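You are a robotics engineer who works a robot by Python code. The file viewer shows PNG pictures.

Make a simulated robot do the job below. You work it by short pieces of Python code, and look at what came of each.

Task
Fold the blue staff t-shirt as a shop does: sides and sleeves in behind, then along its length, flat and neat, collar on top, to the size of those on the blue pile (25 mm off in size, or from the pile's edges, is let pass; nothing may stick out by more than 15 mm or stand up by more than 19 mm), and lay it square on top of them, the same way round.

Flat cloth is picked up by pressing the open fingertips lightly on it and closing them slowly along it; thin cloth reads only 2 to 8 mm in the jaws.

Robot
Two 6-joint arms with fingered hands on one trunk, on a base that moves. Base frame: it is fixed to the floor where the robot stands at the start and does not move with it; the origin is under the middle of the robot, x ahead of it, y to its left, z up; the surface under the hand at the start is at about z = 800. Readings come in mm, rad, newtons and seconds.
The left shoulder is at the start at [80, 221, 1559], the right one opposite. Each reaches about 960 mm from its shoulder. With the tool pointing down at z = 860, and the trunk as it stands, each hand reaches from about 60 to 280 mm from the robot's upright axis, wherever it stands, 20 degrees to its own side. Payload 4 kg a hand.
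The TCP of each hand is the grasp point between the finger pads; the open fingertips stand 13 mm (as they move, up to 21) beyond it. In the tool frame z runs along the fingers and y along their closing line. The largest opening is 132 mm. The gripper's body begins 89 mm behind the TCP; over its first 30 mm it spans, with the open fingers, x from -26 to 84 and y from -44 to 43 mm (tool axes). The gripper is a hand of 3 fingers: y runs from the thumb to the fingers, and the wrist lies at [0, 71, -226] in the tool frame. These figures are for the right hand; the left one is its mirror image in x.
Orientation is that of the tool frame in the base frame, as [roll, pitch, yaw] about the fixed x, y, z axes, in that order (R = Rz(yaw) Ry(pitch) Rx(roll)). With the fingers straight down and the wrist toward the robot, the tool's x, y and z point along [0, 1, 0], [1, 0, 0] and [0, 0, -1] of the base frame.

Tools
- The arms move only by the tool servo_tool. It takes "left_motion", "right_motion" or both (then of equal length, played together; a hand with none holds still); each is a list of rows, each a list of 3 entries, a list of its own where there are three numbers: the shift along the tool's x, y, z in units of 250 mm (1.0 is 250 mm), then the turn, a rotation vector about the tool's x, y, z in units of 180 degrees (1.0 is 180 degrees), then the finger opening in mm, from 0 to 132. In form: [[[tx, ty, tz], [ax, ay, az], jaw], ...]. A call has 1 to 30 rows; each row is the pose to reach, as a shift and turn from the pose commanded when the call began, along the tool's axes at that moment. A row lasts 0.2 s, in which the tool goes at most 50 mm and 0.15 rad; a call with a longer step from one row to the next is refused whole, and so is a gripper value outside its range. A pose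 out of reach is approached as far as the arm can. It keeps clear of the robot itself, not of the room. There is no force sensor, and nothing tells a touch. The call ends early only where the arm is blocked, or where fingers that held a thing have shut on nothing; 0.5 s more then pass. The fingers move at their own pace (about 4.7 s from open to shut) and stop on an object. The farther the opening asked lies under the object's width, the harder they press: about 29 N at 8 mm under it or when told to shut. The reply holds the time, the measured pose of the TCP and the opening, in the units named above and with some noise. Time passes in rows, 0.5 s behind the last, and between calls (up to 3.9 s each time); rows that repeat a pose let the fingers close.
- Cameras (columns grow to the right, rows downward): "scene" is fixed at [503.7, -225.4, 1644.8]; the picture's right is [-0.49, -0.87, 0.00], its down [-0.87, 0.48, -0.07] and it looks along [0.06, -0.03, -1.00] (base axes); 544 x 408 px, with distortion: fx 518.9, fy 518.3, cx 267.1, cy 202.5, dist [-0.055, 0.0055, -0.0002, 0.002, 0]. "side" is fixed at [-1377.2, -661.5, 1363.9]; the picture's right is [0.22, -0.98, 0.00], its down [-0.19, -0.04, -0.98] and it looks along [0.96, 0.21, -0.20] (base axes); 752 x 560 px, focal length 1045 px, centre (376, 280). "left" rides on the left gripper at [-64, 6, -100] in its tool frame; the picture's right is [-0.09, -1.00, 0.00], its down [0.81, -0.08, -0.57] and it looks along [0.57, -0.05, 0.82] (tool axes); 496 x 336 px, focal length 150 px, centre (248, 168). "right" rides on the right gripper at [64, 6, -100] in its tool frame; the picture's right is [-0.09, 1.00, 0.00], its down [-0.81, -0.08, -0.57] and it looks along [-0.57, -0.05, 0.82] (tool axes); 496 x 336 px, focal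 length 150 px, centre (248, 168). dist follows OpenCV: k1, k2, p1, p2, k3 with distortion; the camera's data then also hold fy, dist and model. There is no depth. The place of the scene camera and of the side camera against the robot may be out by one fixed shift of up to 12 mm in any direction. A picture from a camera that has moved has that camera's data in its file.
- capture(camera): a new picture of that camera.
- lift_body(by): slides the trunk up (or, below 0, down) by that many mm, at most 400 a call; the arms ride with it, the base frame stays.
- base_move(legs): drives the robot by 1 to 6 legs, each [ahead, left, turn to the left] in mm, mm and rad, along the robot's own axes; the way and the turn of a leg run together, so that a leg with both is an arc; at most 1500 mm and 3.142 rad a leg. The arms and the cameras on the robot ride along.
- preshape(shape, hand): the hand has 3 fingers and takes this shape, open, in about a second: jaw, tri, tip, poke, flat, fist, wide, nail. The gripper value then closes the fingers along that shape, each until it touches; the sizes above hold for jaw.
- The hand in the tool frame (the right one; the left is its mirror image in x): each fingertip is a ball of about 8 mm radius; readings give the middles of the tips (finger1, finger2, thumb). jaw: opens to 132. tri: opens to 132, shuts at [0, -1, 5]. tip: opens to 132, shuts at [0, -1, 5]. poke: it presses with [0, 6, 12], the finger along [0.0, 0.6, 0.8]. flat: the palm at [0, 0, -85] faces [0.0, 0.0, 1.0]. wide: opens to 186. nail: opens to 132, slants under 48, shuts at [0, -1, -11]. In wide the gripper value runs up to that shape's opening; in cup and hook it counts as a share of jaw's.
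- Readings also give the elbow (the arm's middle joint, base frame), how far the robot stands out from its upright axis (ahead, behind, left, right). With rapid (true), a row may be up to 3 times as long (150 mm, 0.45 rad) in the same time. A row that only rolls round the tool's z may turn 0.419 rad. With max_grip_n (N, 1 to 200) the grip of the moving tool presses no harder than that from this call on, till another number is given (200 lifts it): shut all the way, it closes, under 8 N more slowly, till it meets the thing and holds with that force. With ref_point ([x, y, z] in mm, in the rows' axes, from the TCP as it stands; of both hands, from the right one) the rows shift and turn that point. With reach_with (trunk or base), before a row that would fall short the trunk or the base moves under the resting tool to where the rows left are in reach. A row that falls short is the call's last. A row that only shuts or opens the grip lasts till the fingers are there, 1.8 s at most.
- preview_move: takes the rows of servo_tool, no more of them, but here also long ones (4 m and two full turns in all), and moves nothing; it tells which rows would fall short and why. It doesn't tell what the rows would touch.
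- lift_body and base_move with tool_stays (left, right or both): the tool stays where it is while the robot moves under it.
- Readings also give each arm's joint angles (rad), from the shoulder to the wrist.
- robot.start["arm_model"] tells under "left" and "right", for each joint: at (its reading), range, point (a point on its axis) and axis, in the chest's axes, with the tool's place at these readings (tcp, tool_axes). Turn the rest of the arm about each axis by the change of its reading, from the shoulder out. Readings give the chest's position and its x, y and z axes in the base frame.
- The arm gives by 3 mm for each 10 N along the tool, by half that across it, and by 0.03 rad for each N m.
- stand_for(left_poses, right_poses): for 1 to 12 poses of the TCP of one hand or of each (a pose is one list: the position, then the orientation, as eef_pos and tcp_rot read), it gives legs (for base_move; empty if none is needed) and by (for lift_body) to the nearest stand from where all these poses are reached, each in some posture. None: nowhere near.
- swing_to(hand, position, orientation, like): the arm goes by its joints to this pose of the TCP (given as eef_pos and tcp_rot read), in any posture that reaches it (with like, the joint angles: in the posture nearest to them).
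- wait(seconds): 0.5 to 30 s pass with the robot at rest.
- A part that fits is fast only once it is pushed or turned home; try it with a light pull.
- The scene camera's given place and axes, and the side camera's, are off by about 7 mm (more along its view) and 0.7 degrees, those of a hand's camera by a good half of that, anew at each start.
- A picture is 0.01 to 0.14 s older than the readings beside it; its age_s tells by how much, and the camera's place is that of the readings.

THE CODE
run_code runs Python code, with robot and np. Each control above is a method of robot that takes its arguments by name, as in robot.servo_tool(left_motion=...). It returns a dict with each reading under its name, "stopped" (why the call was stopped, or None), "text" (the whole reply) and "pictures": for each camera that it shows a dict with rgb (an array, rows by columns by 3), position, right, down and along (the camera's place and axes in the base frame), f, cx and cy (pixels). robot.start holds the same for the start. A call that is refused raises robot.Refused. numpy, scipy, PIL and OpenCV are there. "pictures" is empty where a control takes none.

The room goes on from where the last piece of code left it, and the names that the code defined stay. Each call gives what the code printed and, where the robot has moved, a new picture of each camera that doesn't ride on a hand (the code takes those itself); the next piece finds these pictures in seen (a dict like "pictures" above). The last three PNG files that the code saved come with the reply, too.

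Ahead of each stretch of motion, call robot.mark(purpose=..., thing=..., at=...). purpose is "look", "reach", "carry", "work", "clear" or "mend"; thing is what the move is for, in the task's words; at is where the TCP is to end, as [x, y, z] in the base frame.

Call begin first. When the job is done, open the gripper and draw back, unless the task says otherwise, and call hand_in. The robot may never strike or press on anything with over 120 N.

Request:
begin()

```text
The code runs in /workdir/runs/start0.
time: 0.0
left_eef_pos: [589.3, -94.1, 1033.5]
left_tcp_rot: [-3.14, -0.002, 1.571]
left_grip_width: 131.9
left_shape: jaw
left_fingertips: [[-11.9, 74.4, 4.2], [11.8, 73.9, 4.9], [-0.8, -74.6, 4.2]]
left_joint angles: [-0.499, 0.993, 0.0, 0.321, 0.333, -1.927, 0.517]
left_elbow: [374.0, 61.0, 1386.0]
right_eef_pos: [600.2, -221.9, 942.8]
right_tcp_rot: [-3.14, 0.0, 1.571]
right_grip_width: 131.9
right_shape: jaw
right_fingertips: [[11.6, 74.0, 5.1], [-12.6, 74.0, 5.2], [0.0, -75.5, 4.2]]
right_joint angles: [0.0, 0.675, 0.0, 0.653, 0.0, -2.025, 0.0]
right_elbow: [344.0, -221.0, 1290.0]
trunk travel left (down, up): [-811.0, 29.0]
robot x, y, heading: [-0.1, -0.9, 0.0]
stands out: [730.0, 290.0, 320.0, 290.0]
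chest position: [5.7, -1.5, 1558.6]
chest axes: [[1.0, 0.0, -0.0036], [0.0, 1.0, 0.0009], [0.0036, -0.0009, 1.0]]
at 0 s; pictures: scene, side
```

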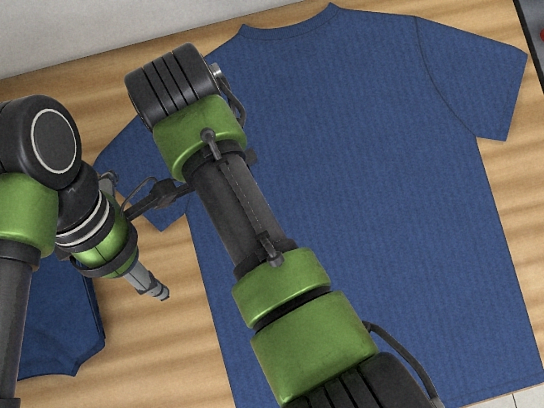

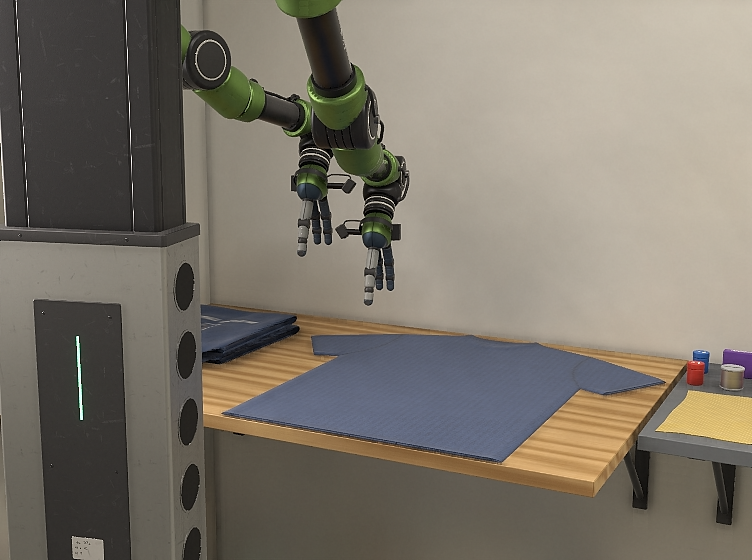

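```python
import numpy as np, cv2, json
from PIL import Image
print(robot.start.keys())
print(robot.start['arm_model'])
P={}
for c in ['left','right','scene','side']:
    r=robot.capture(camera=c)
    p=r['pictures'][c]; P[c]=p
    print(c,{k:(v if k!='rgb' else v.shape) for k,v in p.items()})
def save(p,name,s=2):
    im=p['rgb'] if isinstance(p,dict) else p
    Image.fromarray(cv2.resize(im,None,fx=s,fy=s,interpolation=cv2.INTER_CUBIC)).save(name)
save(P['left'],'l.png');save(P['right'],'r.png');save(P['scene'],'s.png')
P0=P.copy()
```

```text
dict_keys(['stopped', 'text', 'time', 'left_eef_pos', 'left_tcp_rot', 'left_grip_width', 'left_shape', 'left_fingertips', 'left_joint angles', 'left_elbow', 'right_eef_pos', 'right_tcp_rot', 'right_grip_width', 'right_shape', 'right_fingertips', 'right_joint angles', 'right_elbow', 'trunk travel left (down, up)', 'robot x, y, heading', 'stands out', 'chest position', 'chest axes', 'pictures', 'arm_model'])
{'left': {'at': [-0.49951, 0.99239, 0.0, 0.32079, 0.33318, -1.92684, 0.51679], 'range': [[-1.8675, 1.8675], [-1.15192, 2.16421], [0.0, 0.0], [0.03491, 2.56563], [-2.86234, 2.86234], [-2.00713, 2.00713], [-3.00197, 3.00197]], 'point': [[74.0, 222.4, 103.8], [74.3, 222.3, 0.2], [157.3, 177.1, -61.0], [368.8, 61.8, -171.8], [453.5, 15.7, -236.1], [651.1, -92.0, -294.5], [606.4, -92.1, -348.4]], 'axis': [[-0.0036, 0.0009, 1.0], [-0.4789, -0.8778, -0.0009], [0.0, 0.0, 0.0], [-0.4789, -0.8778, -0.0009], [-0.8498, 0.4634, 0.2513], [-0.3806, -0.8692, 0.3157], [0.6381, 0.0003, 0.77]], 'slides': [False, False, False, False, False, False, False], 'tcp': [581.8, -92.2, -520.5], 'tool_axes': [[0.0002, 1.0, -0.0006], [1.0, -0.0002, 0.0061], [0.0061, -0.0006, -1.0]]}, 'right': {'at': [0.00035, 0.67614, 0.0, 0.65223, 0.00017, -2.02511, 0.0007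], 'range': [[-1.8675, 1.8675], [-1.15192, 2.16421], [0.0, 0.0], [0.03491, 2.56563], [-2.86234, 2.86234], [-2.00713, 2.00713], [-3.00197, 3.00197]], 'point': [[74.0, -219.3, 104.2], [74.3, -219.4, 0.6], [145.1, -219.5, -86.9], [339.6, -219.7, -267.2], [436.9, -219.8, -329.9], [662.9, -219.9, -384.9], [618.2, -219.9, -438.8]], 'axis': [[0.0036, -0.0009, -1.0], [-0.0003, -1.0, 0.0009], [0.0, 0.0, 0.0], [-0.0003, -1.0, 0.0009], [0.9716, -0.0005, -0.2366], [-0.0003, -1.0, 0.0009], [-0.639, -0.0005, -0.7692]], 'slides': [False, False, False, False, False, False, False], 'tcp': [593.3, -220.1, -610.9], 'tool_axes': [[0.0008, 1.0, -0.0013], [1.0, -0.0008, 0.0049], [0.0049, -0.0013, -1.0]]}}
left {'position': array([ 595.1, -157.9, 1132.7]), 'right': array([-9.955e-01, -9.440e-02,  8.000e-04]), 'down': array([-0.0767,  0.8137,  0.5762]), 'along': array([-0.055 ,  0.5735, -0.8174]), 'f': 150.5, 'cx': 248.0, 'cy': 168.0, 'age_s': 0.037, 'rgb': (336, 496, 3)}
right {'position': array([ 607.5, -157.6, 1043.1]), 'right': array([ 0.9958, -0.0915, -0.0023]), 'down': array([-0.0736, -0.815 ,  0.5748]), 'along': array([-0.0545, -0.5722, -0.8183]), 'f': 150.5, 'cx': 248.0, 'cy': 168.0, 'age_s': 0.048, 'rgb': (336, 496, 3)}
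scene {'position': array([ 503.7, -225.4, 1644.8]), 'right': array([-0.4851, -0.8744,  0.    ]), 'down': array([-0.8725,  0.484 , -0.0666]), 'along': array([ 0.0582, -0.0323, -0.9978]), 'f': 518.9, 'cx': 267.1, 'cy': 202.5, 'fy': 518.3, 'dist': array([-0.055 ,  0.0055, -0.0002,  0.002 ,  0.    ]), 'model': 'radial', 'age_s': 0.046, 'rgb': (408, 544, 3)}
side {'position': array([-1377.2,  -661.5,  1363.9]), 'right': array([ 0.2167, -0.9762,  0.    ]), 'down': array([-0.1947, -0.0432, -0.9799]), 'along': array([ 0.9566,  0.2123, -0.1994]), 'f': 1045.0, 'cx': 376.0, 'cy': 280.0, 'age_s': 0.027, 'rgb': (560, 752, 3)}
at 0 s; pictures: l.png, r.png, s.png
```

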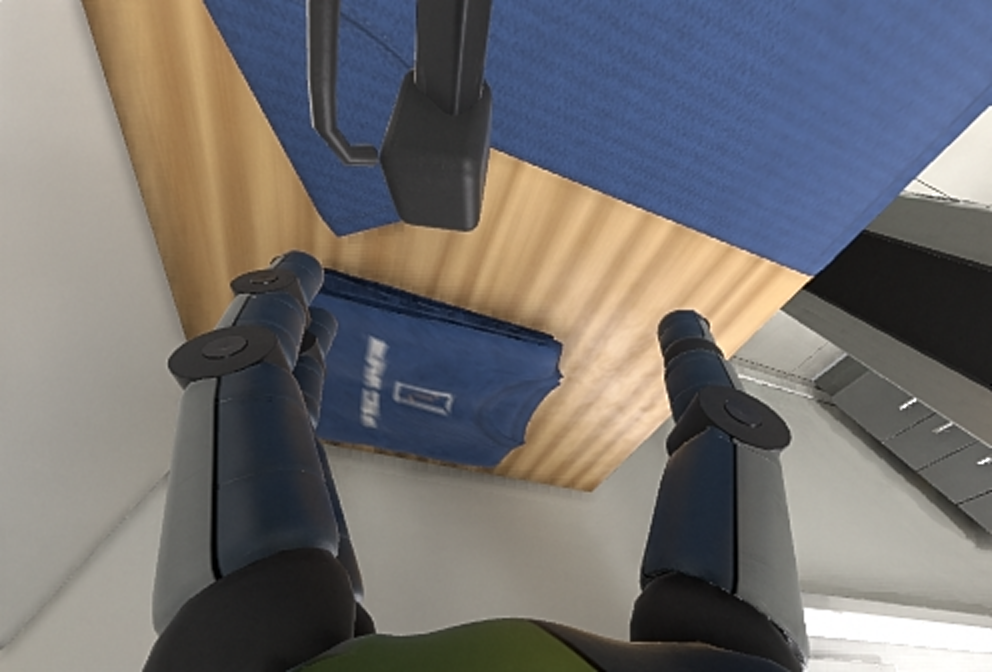

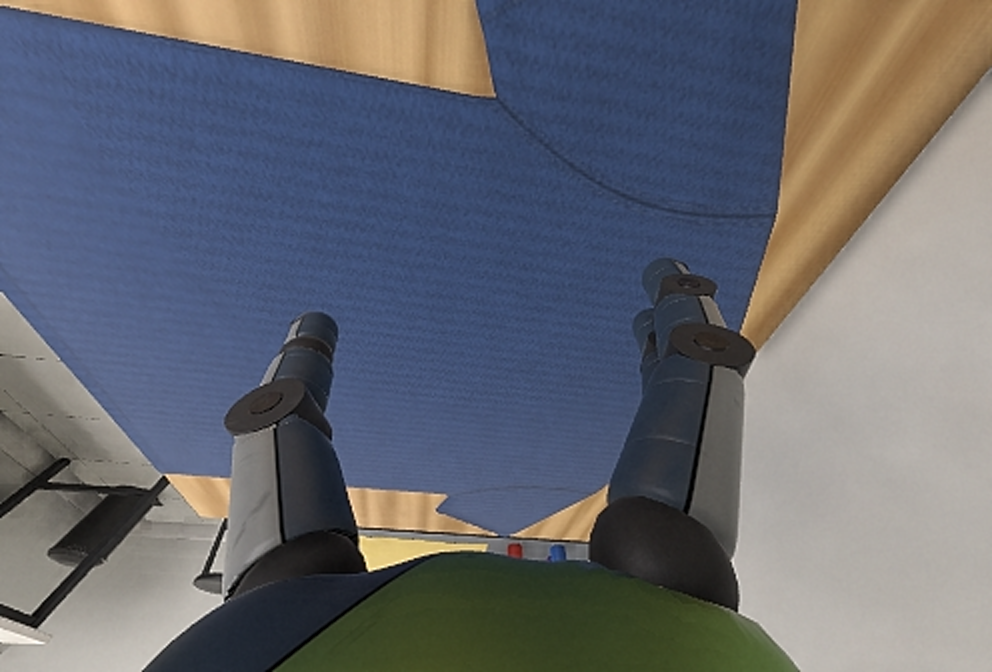

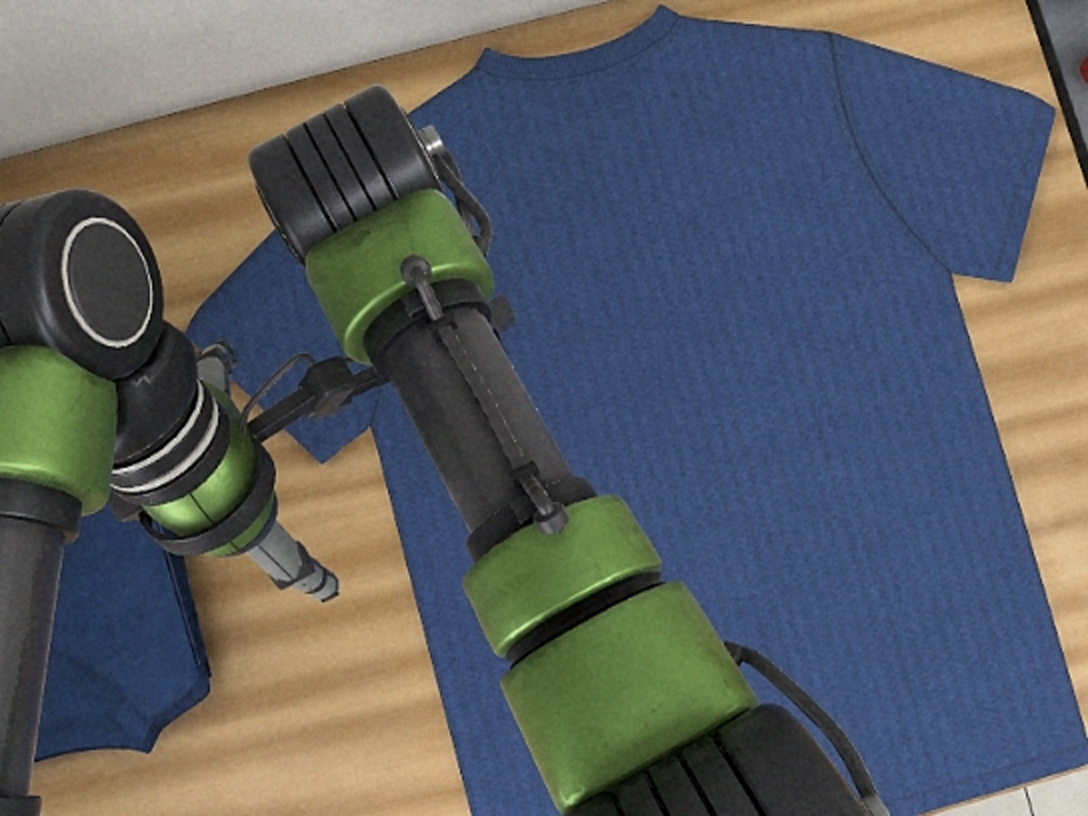

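```python
def proj(p,X):
    X=np.asarray(X,float); d=X-p['position']
    x=d@p['right'];y=d@p['down'];z=d@p['along']
    z=np.where(z<1,np.nan,z)
    x=x/z;y=y/z
    if 'dist' in p:
        k1,k2,p1,p2,k3=p['dist']; r2=x*x+y*y
        f=1+k1*r2+k2*r2**2+k3*r2**3
        x,y=x*f+2*p1*x*y+p2*(r2+2*x*x), y*f+p1*(r2+2*y*y)+2*p2*x*y
    return np.stack([p['cx']+p['f']*x,p['cy']+p.get('fy',p['f'])*y],-1)
def ray(p,u,v):
    if 'dist' in p:
        K=np.array([[p['f'],0,p['cx']],[0,p['fy'],p['cy']],[0,0,1]])
        x,y=cv2.undistortPoints(np.array([[[u,v]]],float),K,np.array(p['dist']))[0,0]
    else: x=(u-p['cx'])/p['f'];y=(v-p['cy'])/p['f']
    d=p['along']+x*p['right']+y*p['down']; return d/np.linalg.norm(d)
def hit(p,u,v,z=800):
    d=ray(p,u,v); return p['position']+d*(z-p['position'][2])/d[2]
def tri(obs):
    A=np.zeros((3,3));b=np.zeros(3)
    for p,u,v in obs:
        d=ray(p,u,v);M=np.eye(3)-np.outer(d,d);A+=M;b+=M@p['position']
    X=np.linalg.solve(A,b)
    return X,[np.round(proj(p,X)-[u,v],1) for p,u,v in obs]
def ortho(p,z=800,xr=(0,1100),yr=(-900,600),s=0.8,grid=100):
    xs=np.arange(xr[1],xr[0],-1/s);ys=np.arange(yr[1],yr[0],-1/s)
    Y,X=np.meshgrid(ys,xs)
    uv=proj(p,np.stack([X,Y,np.full_like(X,z)],-1)).astype(np.float32)
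    uv=np.nan_to_num(uv,nan=-10)
    im=cv2.remap(p['rgb'],uv[...,0],uv[...,1],cv2.INTER_CUBIC)
    im=np.ascontiguousarray(im)
    if grid:
        ov=im.copy()
        for x in range(int(np.ceil(xr[0]/grid)*grid),xr[1],grid):
            r=int((xr[1]-x)*s);cv2.line(ov,(0,r),(im.shape[1],r),(255,255,255),1);cv2.putText(im,str(x),(2,r-2),0,0.4,(255,255,0),1);cv2.putText(ov,str(x),(2,r-2),0,0.4,(255,255,0),1)
        for y in range(int(np.ceil(yr[0]/grid)*grid),yr[1],grid):
            c=int((yr[1]-y)*s);cv2.line(ov,(c,0),(c,im.shape[0]),(255,255,255),1);cv2.putText(im,str(y),(c+2,12),0,0.4,(255,255,0),1);cv2.putText(ov,str(y),(c+2,12),0,0.4,(255,255,0),1)
        im=cv2.addWeighted(im,0.7,ov,0.3,0)
    return im
for c in ['scene','side','left']:
    Image.fromarray(ortho(P[c])).save('o_'+c+'.png')
```

```text
at 0 s; pictures: o_scene.png, o_side.png, o_left.png
```

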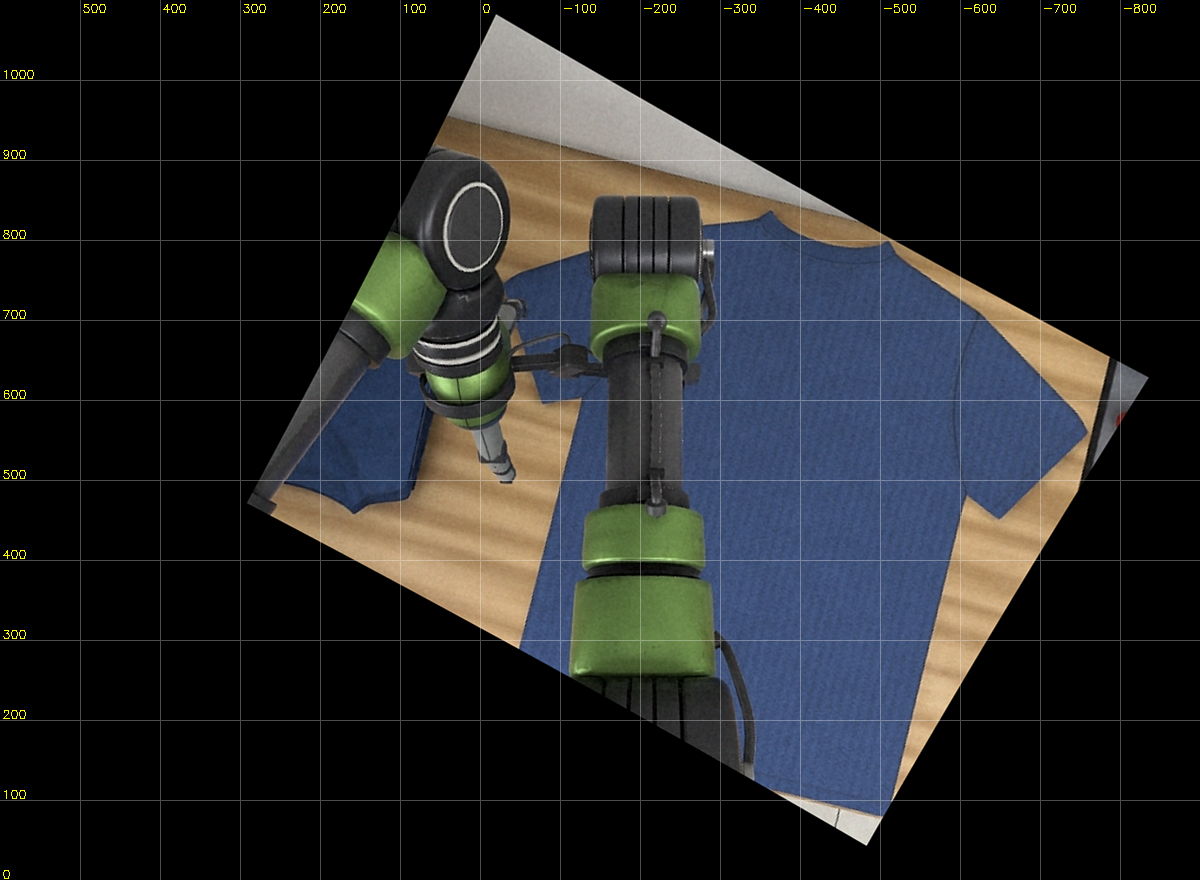

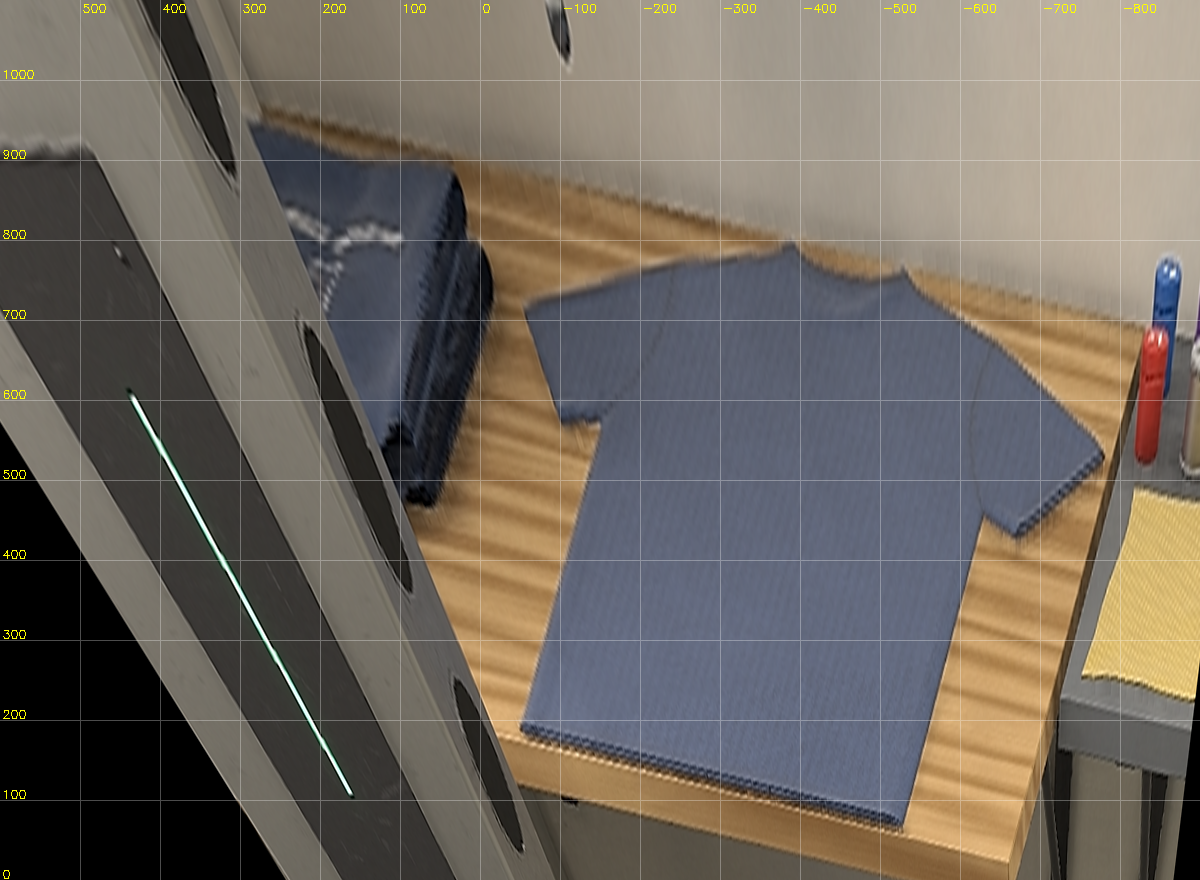

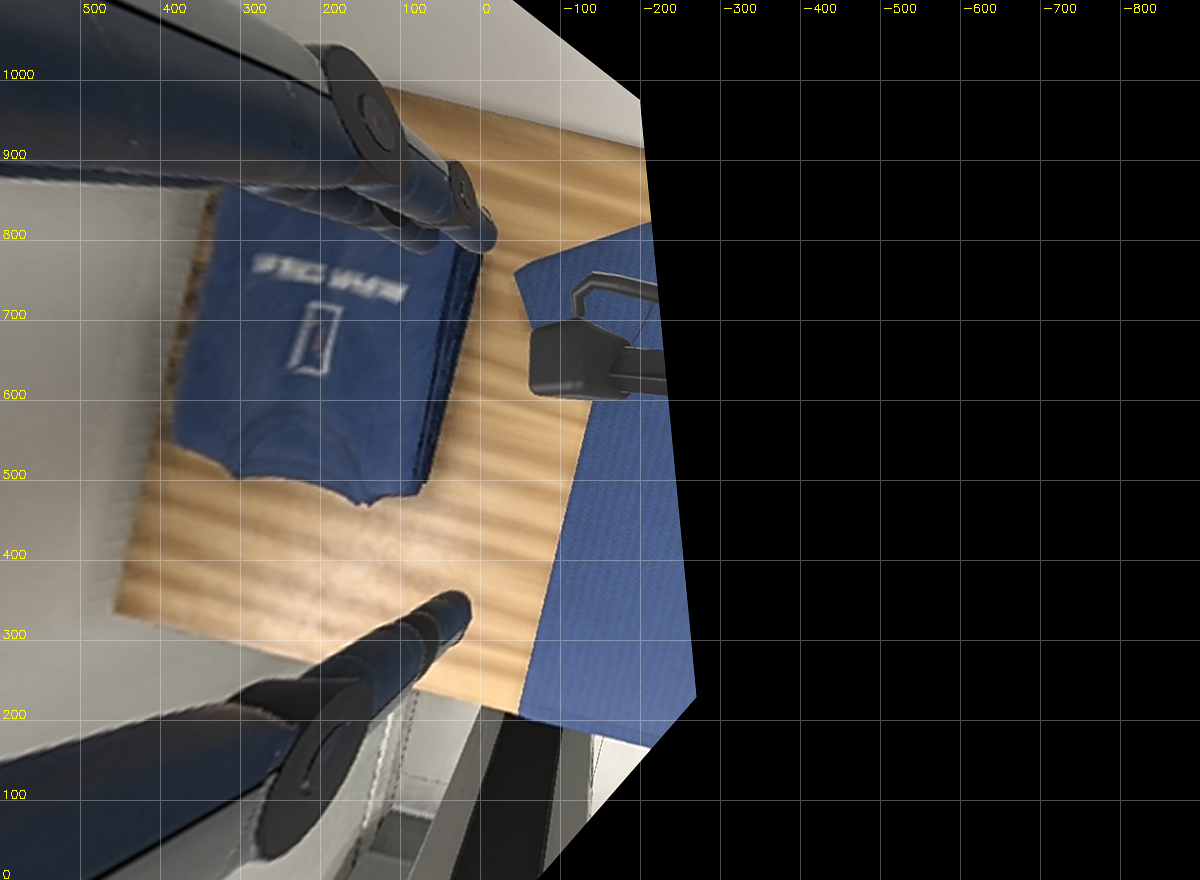

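```python
def crop(p,x0,y0,x1,y1,s,name,tick=20):
    im=p['rgb'][y0:y1,x0:x1]
    im=cv2.resize(im,None,fx=s,fy=s,interpolation=cv2.INTER_CUBIC).copy()
    for x in range(int(np.ceil(x0/tick)*tick),x1,tick):
        c=int((x-x0+0.5)*s);cv2.line(im,(c,0),(c,8),(255,255,0),1);cv2.putText(im,str(x),(c-10,20),0,0.35,(255,255,0),1)
    for y in range(int(np.ceil(y0/tick)*tick),y1,tick):
        c=int((y-y0+0.5)*s);cv2.line(im,(0,c),(8,c),(255,255,0),1);cv2.putText(im,str(y),(10,c+4),0,0.35,(255,255,0),1)
    Image.fromarray(im).save(name)
crop(P['side'],190,280,450,480,5,'a.png')
crop(P['left'],140,100,420,260,5,'b.png')
Image.fromarray(ortho(P['right'])).save('c.png')
```

```text
at 0 s; pictures: a.png, b.png, c.png
```

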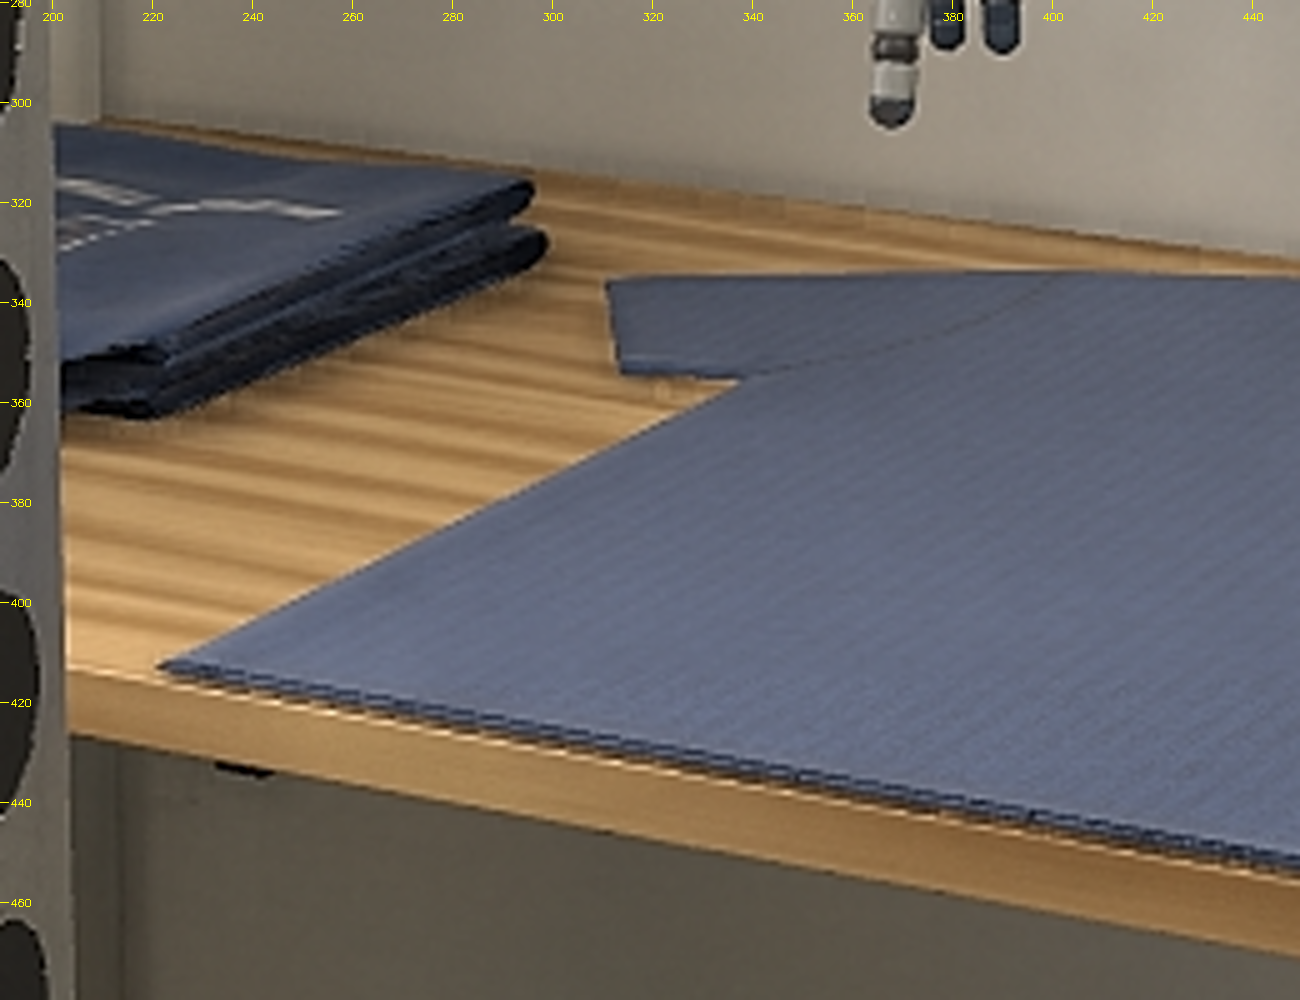

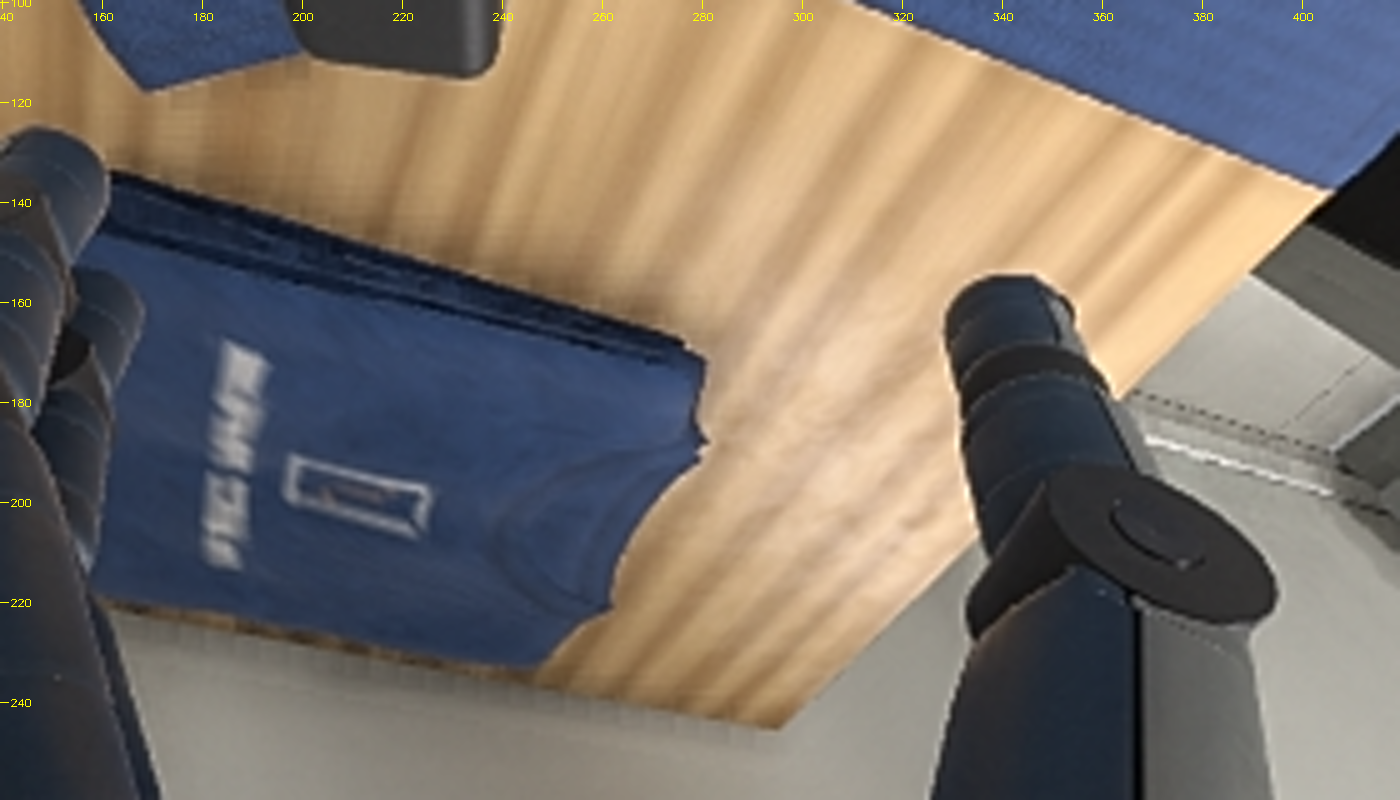

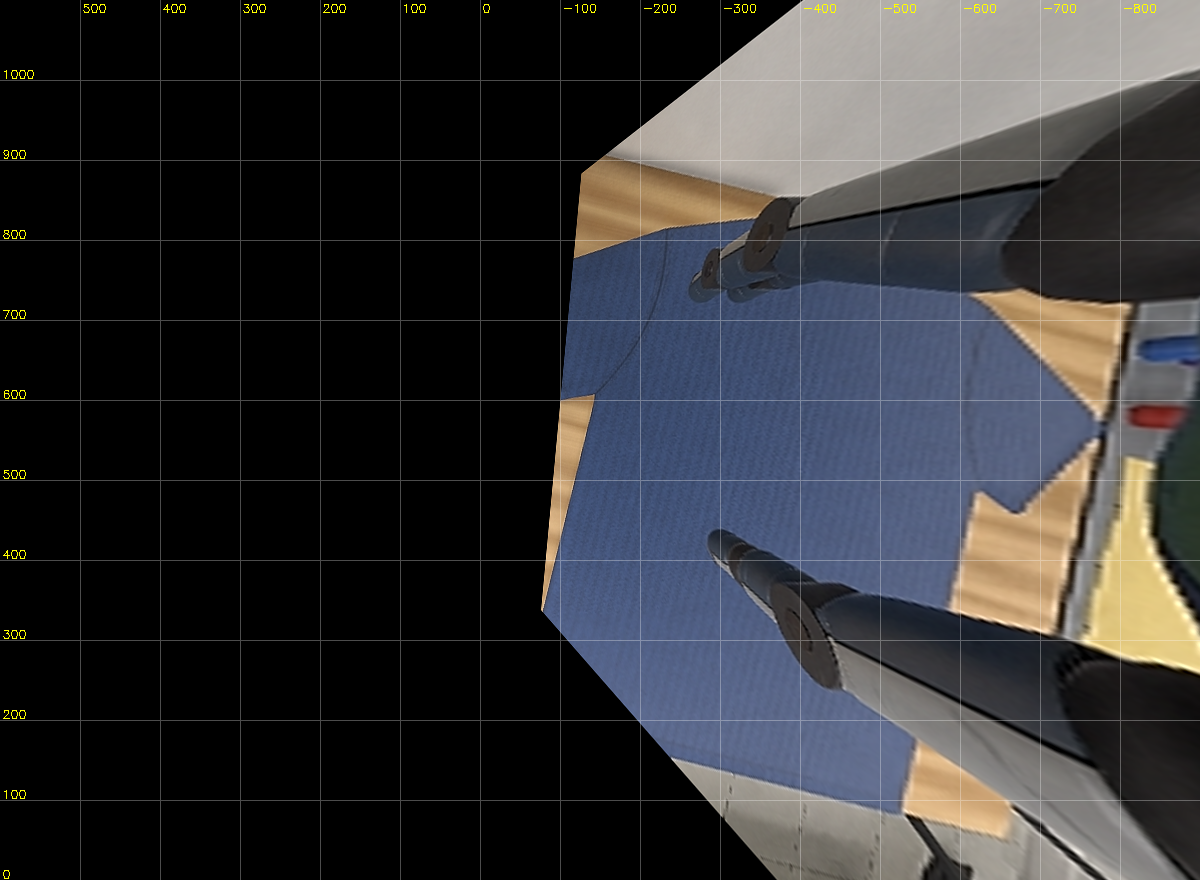

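```python
def patches(lst,name,h=12,s=10,cols=5):
    tiles=[]
    for lab,p,u,v in lst:
        im=cv2.copyMakeBorder(p['rgb'],h+2,h+2,h+2,h+2,cv2.BORDER_CONSTANT)
        M=np.array([[1/s,0,u+h+2-h],[0,1/s,v+h+2-h]])
        t=cv2.warpAffine(im,M,(2*h*s,2*h*s),flags=cv2.INTER_CUBIC|cv2.WARP_INVERSE_MAP).copy()
        c=h*s
        for a,b in [((c-25,c),(c-6,c)),((c+6,c),(c+25,c)),((c,c-25),(c,c-6)),((c,c+6),(c,c+25))]: cv2.line(t,a,b,(255,0,0),1)
        cv2.putText(t,f'{lab} {u:.1f},{v:.1f}',(3,14),0,0.45,(255,255,0),1)
        t[:,0]=0;t[0]=0
        tiles.append(t)
    while len(tiles)%cols: tiles.append(np.zeros_like(tiles[0]))
    Image.fromarray(np.vstack([np.hstack(tiles[i:i+cols]) for i in range(0,len(tiles),cols)])).save(name)
OB={'HL':{'left':(406,137),'side':(221,412.5)},
'HR':{'right':(82,236),'side':(503,459)},
'AL':{'right':(248,48.5),'side':(338,354),'scene':(185.5,213.5)},
'AR':{'right':(223,246.5),'side':(580,389),'scene':(476,136)},
'SLo':{'scene':(161,231),'side':(313,353)},
'SLt':{'left':(169,117.5),'side':(310.5,335.5)},
'SRo':{'scene':(506,141),'side':(603,393),'right':(218,255)},
'SRt':{'scene':(527,54),'side':(665,381),'right':(255,267)},
'CL':{'scene':(243,23),'side':(472,335)},
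'CR':{'scene':(331,2),'side':(537,343)},
'ShL':{'right':(388,107),'side':(400,334)},
'ShR':{'scene':(415,16),'side':(585,355)},
}
patches([(k+' '+c,P[c],*uv) for k in OB for c,uv in OB[k].items()],'a.png',cols=6)
from scipy.spatial.transform import Rotation as Rot
def RM(rpy): return Rot.from_euler('xyz',rpy).as_matrix()
st=robot.start
L=[]
for h in ['left','right']:
    for i,t in enumerate(st[h+'_fingertips']):
        X=np.array(st[h+'_eef_pos'])+RM(st[h+'_tcp_rot'])@np.array(t)
        for c in ['side','scene','left','right']:
            uv=proj(P[c],X)
            if np.all(np.isfinite(uv)) and 0<uv[0]<P[c]['rgb'].shape[1] and 0<uv[1]<P[c]['rgb'].shape[0]: L.append((h[0]+str(i)+c,P[c],*uv))
patches(L,'b.png',h=20,s=6,cols=6)
```

```text
at 0 s; pictures: a.png, b.png
```

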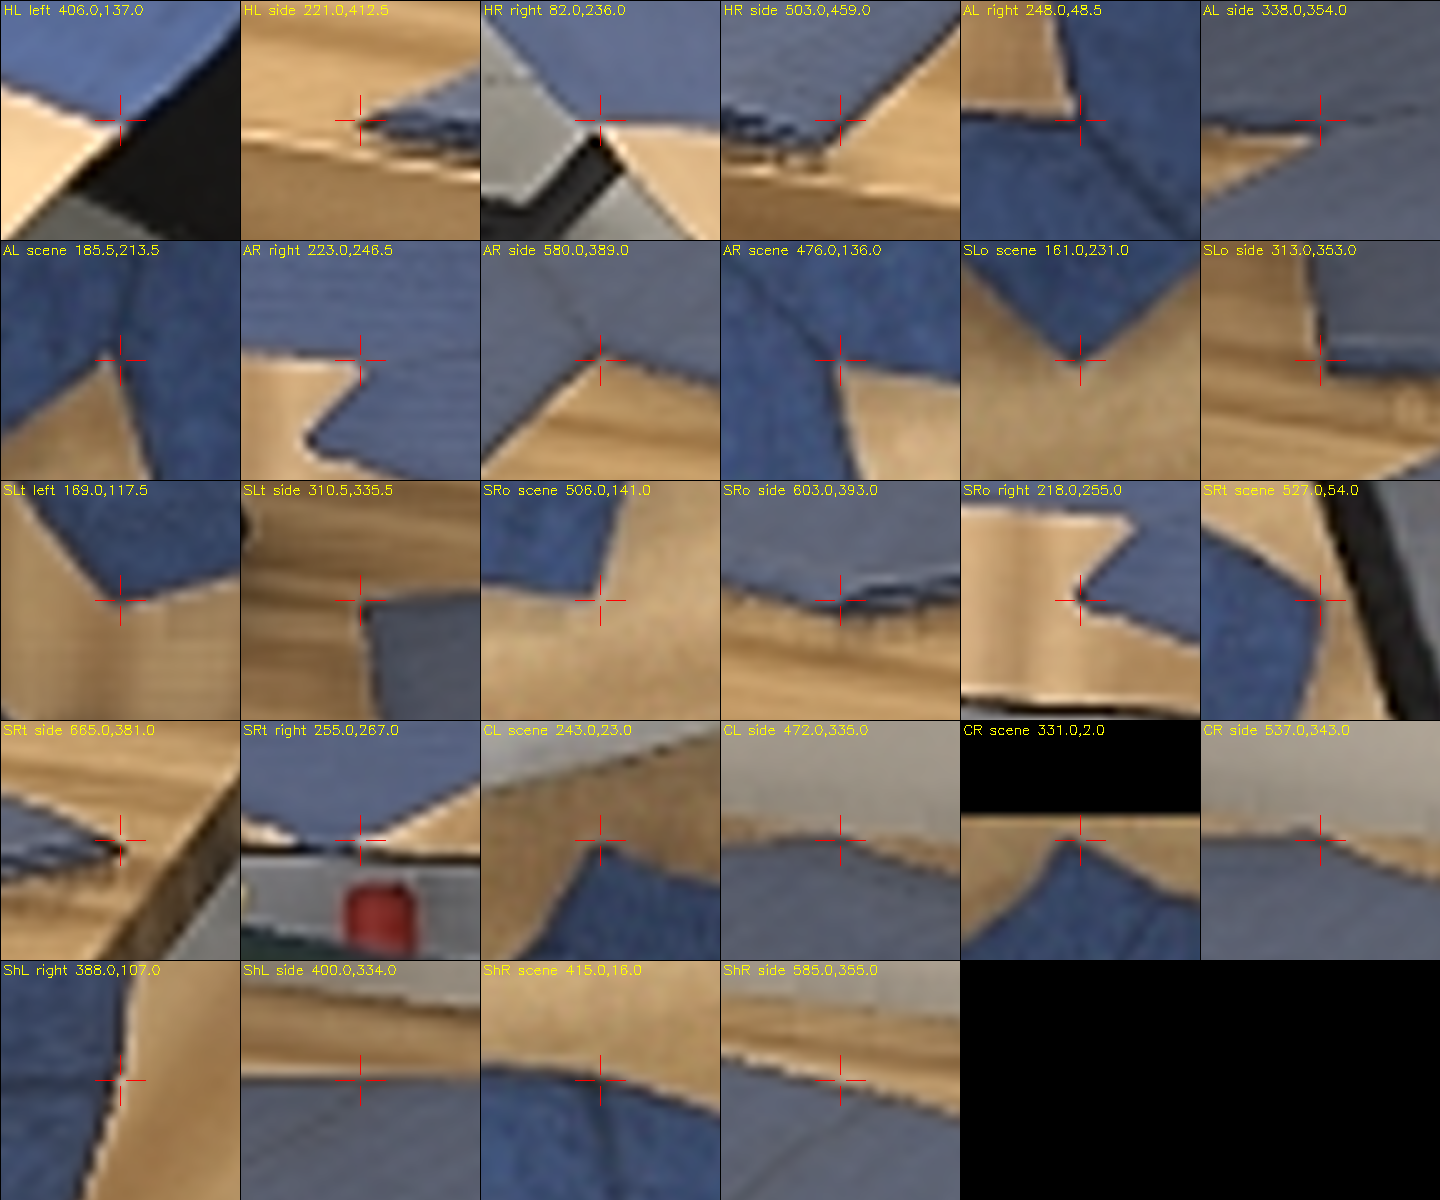

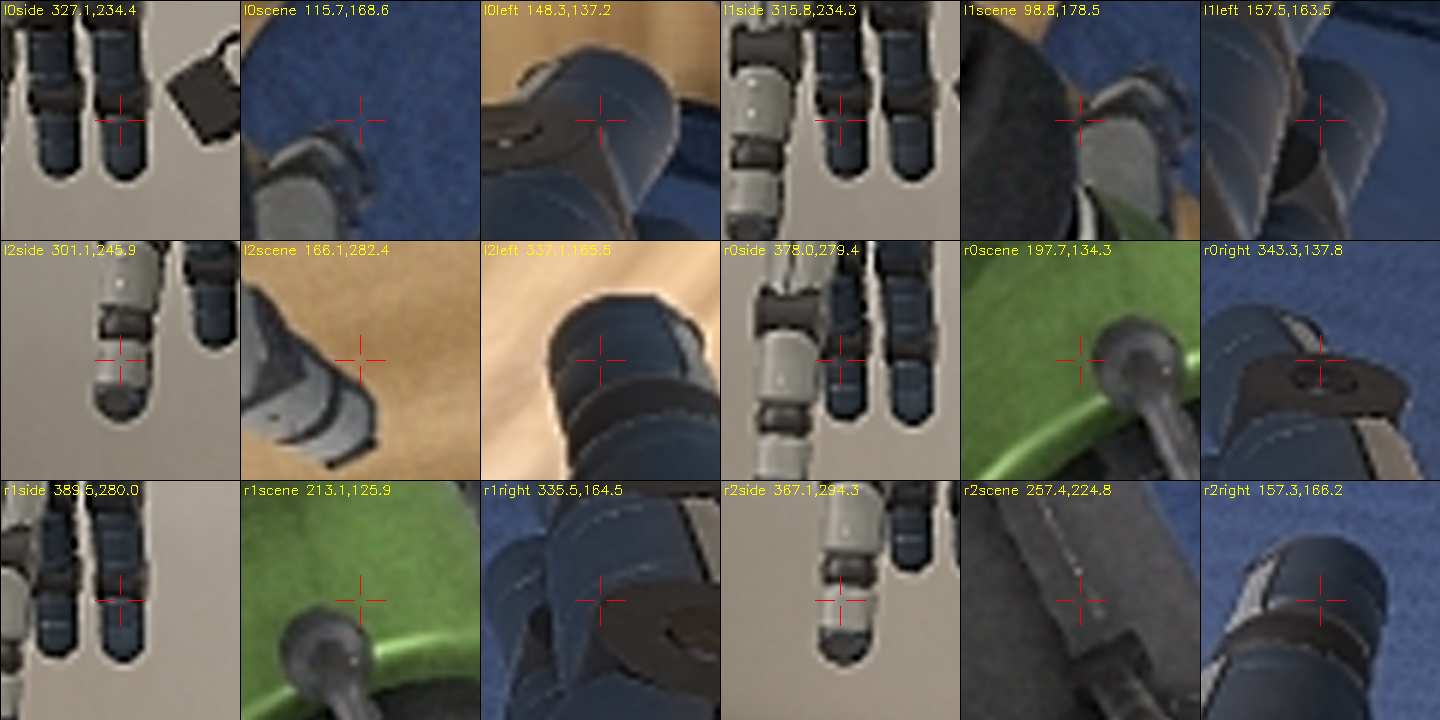

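```python
from scipy.optimize import least_squares
OB={'HL':{'left':(406,137.3),'side':(221,412.5)},
'HR':{'right':(82,236),'side':(501.5,460.5)},
'AL':{'right':(248,48.5),'side':(339,354.5),'scene':(184.5,213.3)},
'AR':{'right':(224,247),'side':(580,388.7),'scene':(475.5,136)},
'SLo':{'scene':(160.7,231.5),'side':(313,353)},
'SLt':{'left':(169,117.7),'side':(310.5,335.7)},
'SRo':{'scene':(505.8,141),'side':(603,392.5),'right':(217.5,255)},
'SRt':{'scene':(527.3,54),'side':(665.3,381.5),'right':(254,268)},
'CL':{'scene':(243,23),'side':(471,334.7)},
'CR':{'scene':(330.5,1.7),'side':(536,342)},
'ShL':{'right':(388,107),'side':(401,334)},
'ShR':{'scene':(413.5,15.5),'side':(588,356)},
}
def tipX(st,h,i): return np.array(st[h+'_eef_pos'])+RM(st[h+'_tcp_rot'])@np.array(st[h+'_fingertips'][i])
FT=[('side',tipX(st,'left',0),(327.6,240.2),.5),('side',tipX(st,'left',1),(316.8,239.9),.5),('side',tipX(st,'left',2),(301.1,251.7),.5),
('side',tipX(st,'right',0),(379,285.3),.5),('side',tipX(st,'right',1),(390,286),.5),('side',tipX(st,'right',2),(367.8,300.4),.5),
('scene',tipX(st,'left',2),(162,293),1.5),('scene',tipX(st,'left',0),(111,177.5),2)]
cams=['scene','side','left','right']
def corr(p,d,hand=False):
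    q=dict(p);B=np.stack([p['right'],p['down'],p['along']],1)
    B2=B@Rot.from_rotvec(d[3:]).as_matrix()
    q['position']=p['position']+B@d[:3];q['right'],q['down'],q['along']=B2.T
    return q
keys=list(OB)
def res(x):
    C={c:corr(P0[c],x[6*i:6*i+6]) for i,c in enumerate(cams)}
    z=x[24];r=[]
    for j,k in enumerate(keys):
        X=np.array([*x[25+2*j:27+2*j],z])
        for c,uv in OB[k].items(): r+=list((proj(C[c],X)-uv)/(1.5 if k.startswith('Sh') and c=='side' else 0.6))
    for c,X,uv,s in FT: r+=list((proj(C[c],X)-uv)/s)
    for i,c in enumerate(cams):
        r+=list(x[6*i:6*i+3]/(8 if i<2 else 2.5));r+=list(x[6*i+3:6*i+6]/(0.009 if i<2 else 0.005))
    return np.array(r)
x0=np.r_[np.zeros(24),803,np.concatenate([hit(P0[list(OB[k])[0]],*list(OB[k].values())[0])[:2] for k in keys])]
sol=least_squares(res,x0,x_scale='jac');x=sol.x
print(sol.cost,np.abs(sol.fun).max(),'z',x[24])
cov=np.linalg.inv(sol.jac.T@sol.jac);print('sd z',cov[24,24]**.5)
CORR={c:x[6*i:6*i+6] for i,c in enumerate(cams)}
for c in cams: print(c,np.round(CORR[c],4))
PT={k:x[25+2*j:27+2*j] for j,k in enumerate(keys)}
for k in PT: print(k,PT[k].round(1))
d=PT['HL']-PT['HR'];print(np.linalg.norm(d),np.degrees(np.arctan2(d[1],d[0]))-90)
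for a,b in [('AL','AR'),('SLt','SRt'),('CL','CR'),('ShL','ShR')]:
    d=PT[a]-PT[b];print(a,np.linalg.norm(d),np.degrees(np.arctan2(d[1],d[0]))-90)
for a,b in [('AL','HL'),('AR','HR')]:
    d=PT[a]-PT[b];print(a,np.linalg.norm(d),np.degrees(np.arctan2(d[1],d[0])))
```

```text
24.523854665259982 2.698930768553775 z 803.7951814539069
sd z 0.9910400458652332
scene [-9.4310e-01 -8.6169e+00 -2.9934e+00  7.0000e-03  1.1500e-02 -5.1000e-03]
side [ 3.7070e-01  6.4472e+00  6.1447e+00  8.8000e-03 -8.0000e-04 -4.7000e-03]
left [ 1.3679  1.8302  0.0273 -0.0027  0.0023  0.0042]
right [ 1.9065e+00 -1.6460e-01 -3.2544e+00 -2.6000e-03 -4.0000e-04 -7.0000e-04]
HL [206.1 -44.6]
HR [  89.9 -525. ]
AL [ 610.3 -142. ]
AR [ 491.2 -625.9]
SLo [603.2 -91.8]
SLt [752.9 -41.8]
SRo [ 460.7 -667.2]
SRt [ 571.5 -779.1]
CL [ 847.1 -378.8]
CR [ 809.5 -525.5]
ShL [ 816.3 -231.3]
ShR [ 721.6 -638.6]
494.2714480861824 -13.59400670429011
AL 498.3444563913595 -13.836210687101584
SLt 759.3862543620917 -13.825261411368757
CL 151.4267306914647 -14.361465736125481
ShL 418.2324580286698 -13.090082719338355
AL 415.83142873178 -13.542833432131857
AR 413.74115817331506 -14.106004198650682
at 0 s; pictures: none, as the robot has not moved
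```

```python
TH=np.radians(-13.8)
U=np.array([np.cos(TH),np.sin(TH),0]);V=np.array([-np.sin(TH),np.cos(TH),0]);Z=np.array([0,0,1.])
O=np.r_[(PT['HL']+PT['HR'])/2,0]
def W(u,v,z): return O+u*U+v*V+z*Z
def T(X): X=np.r_[X,0][:3] if len(X)==2 else np.array(X); d=X-O; return np.array([d@U,d@V,X[2]])
for k in PT: print(k,T(PT[k])[:2].round(1))
def cp(c,p): return corr(p,CORR[c])
def orthoT(p,z=804,ur=(-80,820),vr=(-480,820),s=1.0,grid=100,al=0.3):
    us=np.arange(ur[1],ur[0],-1/s);vs=np.arange(vr[1],vr[0],-1/s)
    Vv,Uu=np.meshgrid(vs,us)
    X=O+Uu[...,None]*U+Vv[...,None]*V+z*Z
    uv=np.nan_to_num(proj(p,X).astype(np.float32),nan=-10)
    im=np.ascontiguousarray(cv2.remap(p['rgb'],uv[...,0],uv[...,1],cv2.INTER_CUBIC))
    if grid:
        ov=im.copy()
        for u in range(int(np.ceil(ur[0]/grid)*grid),ur[1],grid):
            r=int(round((ur[1]-u)*s));cv2.line(ov,(0,r),(im.shape[1],r),(255,255,255),1)
            for i in (im,ov):cv2.putText(i,str(u),(2,r-2),0,0.4,(255,255,0),1)
        for v in range(int(np.ceil(vr[0]/grid)*grid),vr[1],grid):
            c=int(round((vr[1]-v)*s));cv2.line(ov,(c,0),(c,im.shape[0]),(255,255,255),1)
            for i in (im,ov):cv2.putText(i,str(v),(c+2,12),0,0.4,(255,255,0),1)
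        im=cv2.addWeighted(im,1-al,ov,al,0)
    return im
C0={c:cp(c,P0[c]) for c in cams}
def sv(im,n): Image.fromarray(im).save(n)
print(T(tri([(C0['side'],222,349),(C0['left'],279,173),(C0['scene'],104,344)])[0]))
print(T(tri([(C0['left'],280.5,190),(C0['scene'],75,375.5)])[0]))
print(tri([(C0['side'],257,322),(C0['left'],185,168)]), T(tri([(C0['side'],257,322),(C0['left'],185,168)])[0]))
sv(np.hstack([orthoT(C0[c],z=835,ur=(100,700),vr=(350,850),s=1.2,grid=50) for c in ['left','scene','side']]),'a.png')
sv(np.hstack([orthoT(C0[c],z=800,ur=(100,700),vr=(350,850),s=1.2,grid=50) for c in ['left','scene','side']]),'b.png')
crop(P['scene'],0,230,140,400,6,'c.png')
```

```text
HL [ -0.9 247.1]
HR [   0.9 -247.1]
AL [414.9 249. ]
AR [ 414.6 -249.3]
SLo [396. 296.]
SLt [529.5 380.3]
SRo [ 394.9 -296.8]
SRt [ 529.2 -379. ]
CL [701.3  75.5]
CR [699.9 -75.9]
ShL [636.3 211.4]
ShR [ 641.4 -206.8]
[250.18636388 419.30237208 833.66878069]
[210.34836532 484.76612927 814.94536581]
(array([725.65844267,  69.93226473, 833.20133389]), [array([0.3, 0.1]), array([0. , 0.3])]) [476.37609938 482.29160888 833.20133389]
at 0 s; pictures: a.png, b.png, c.png
```

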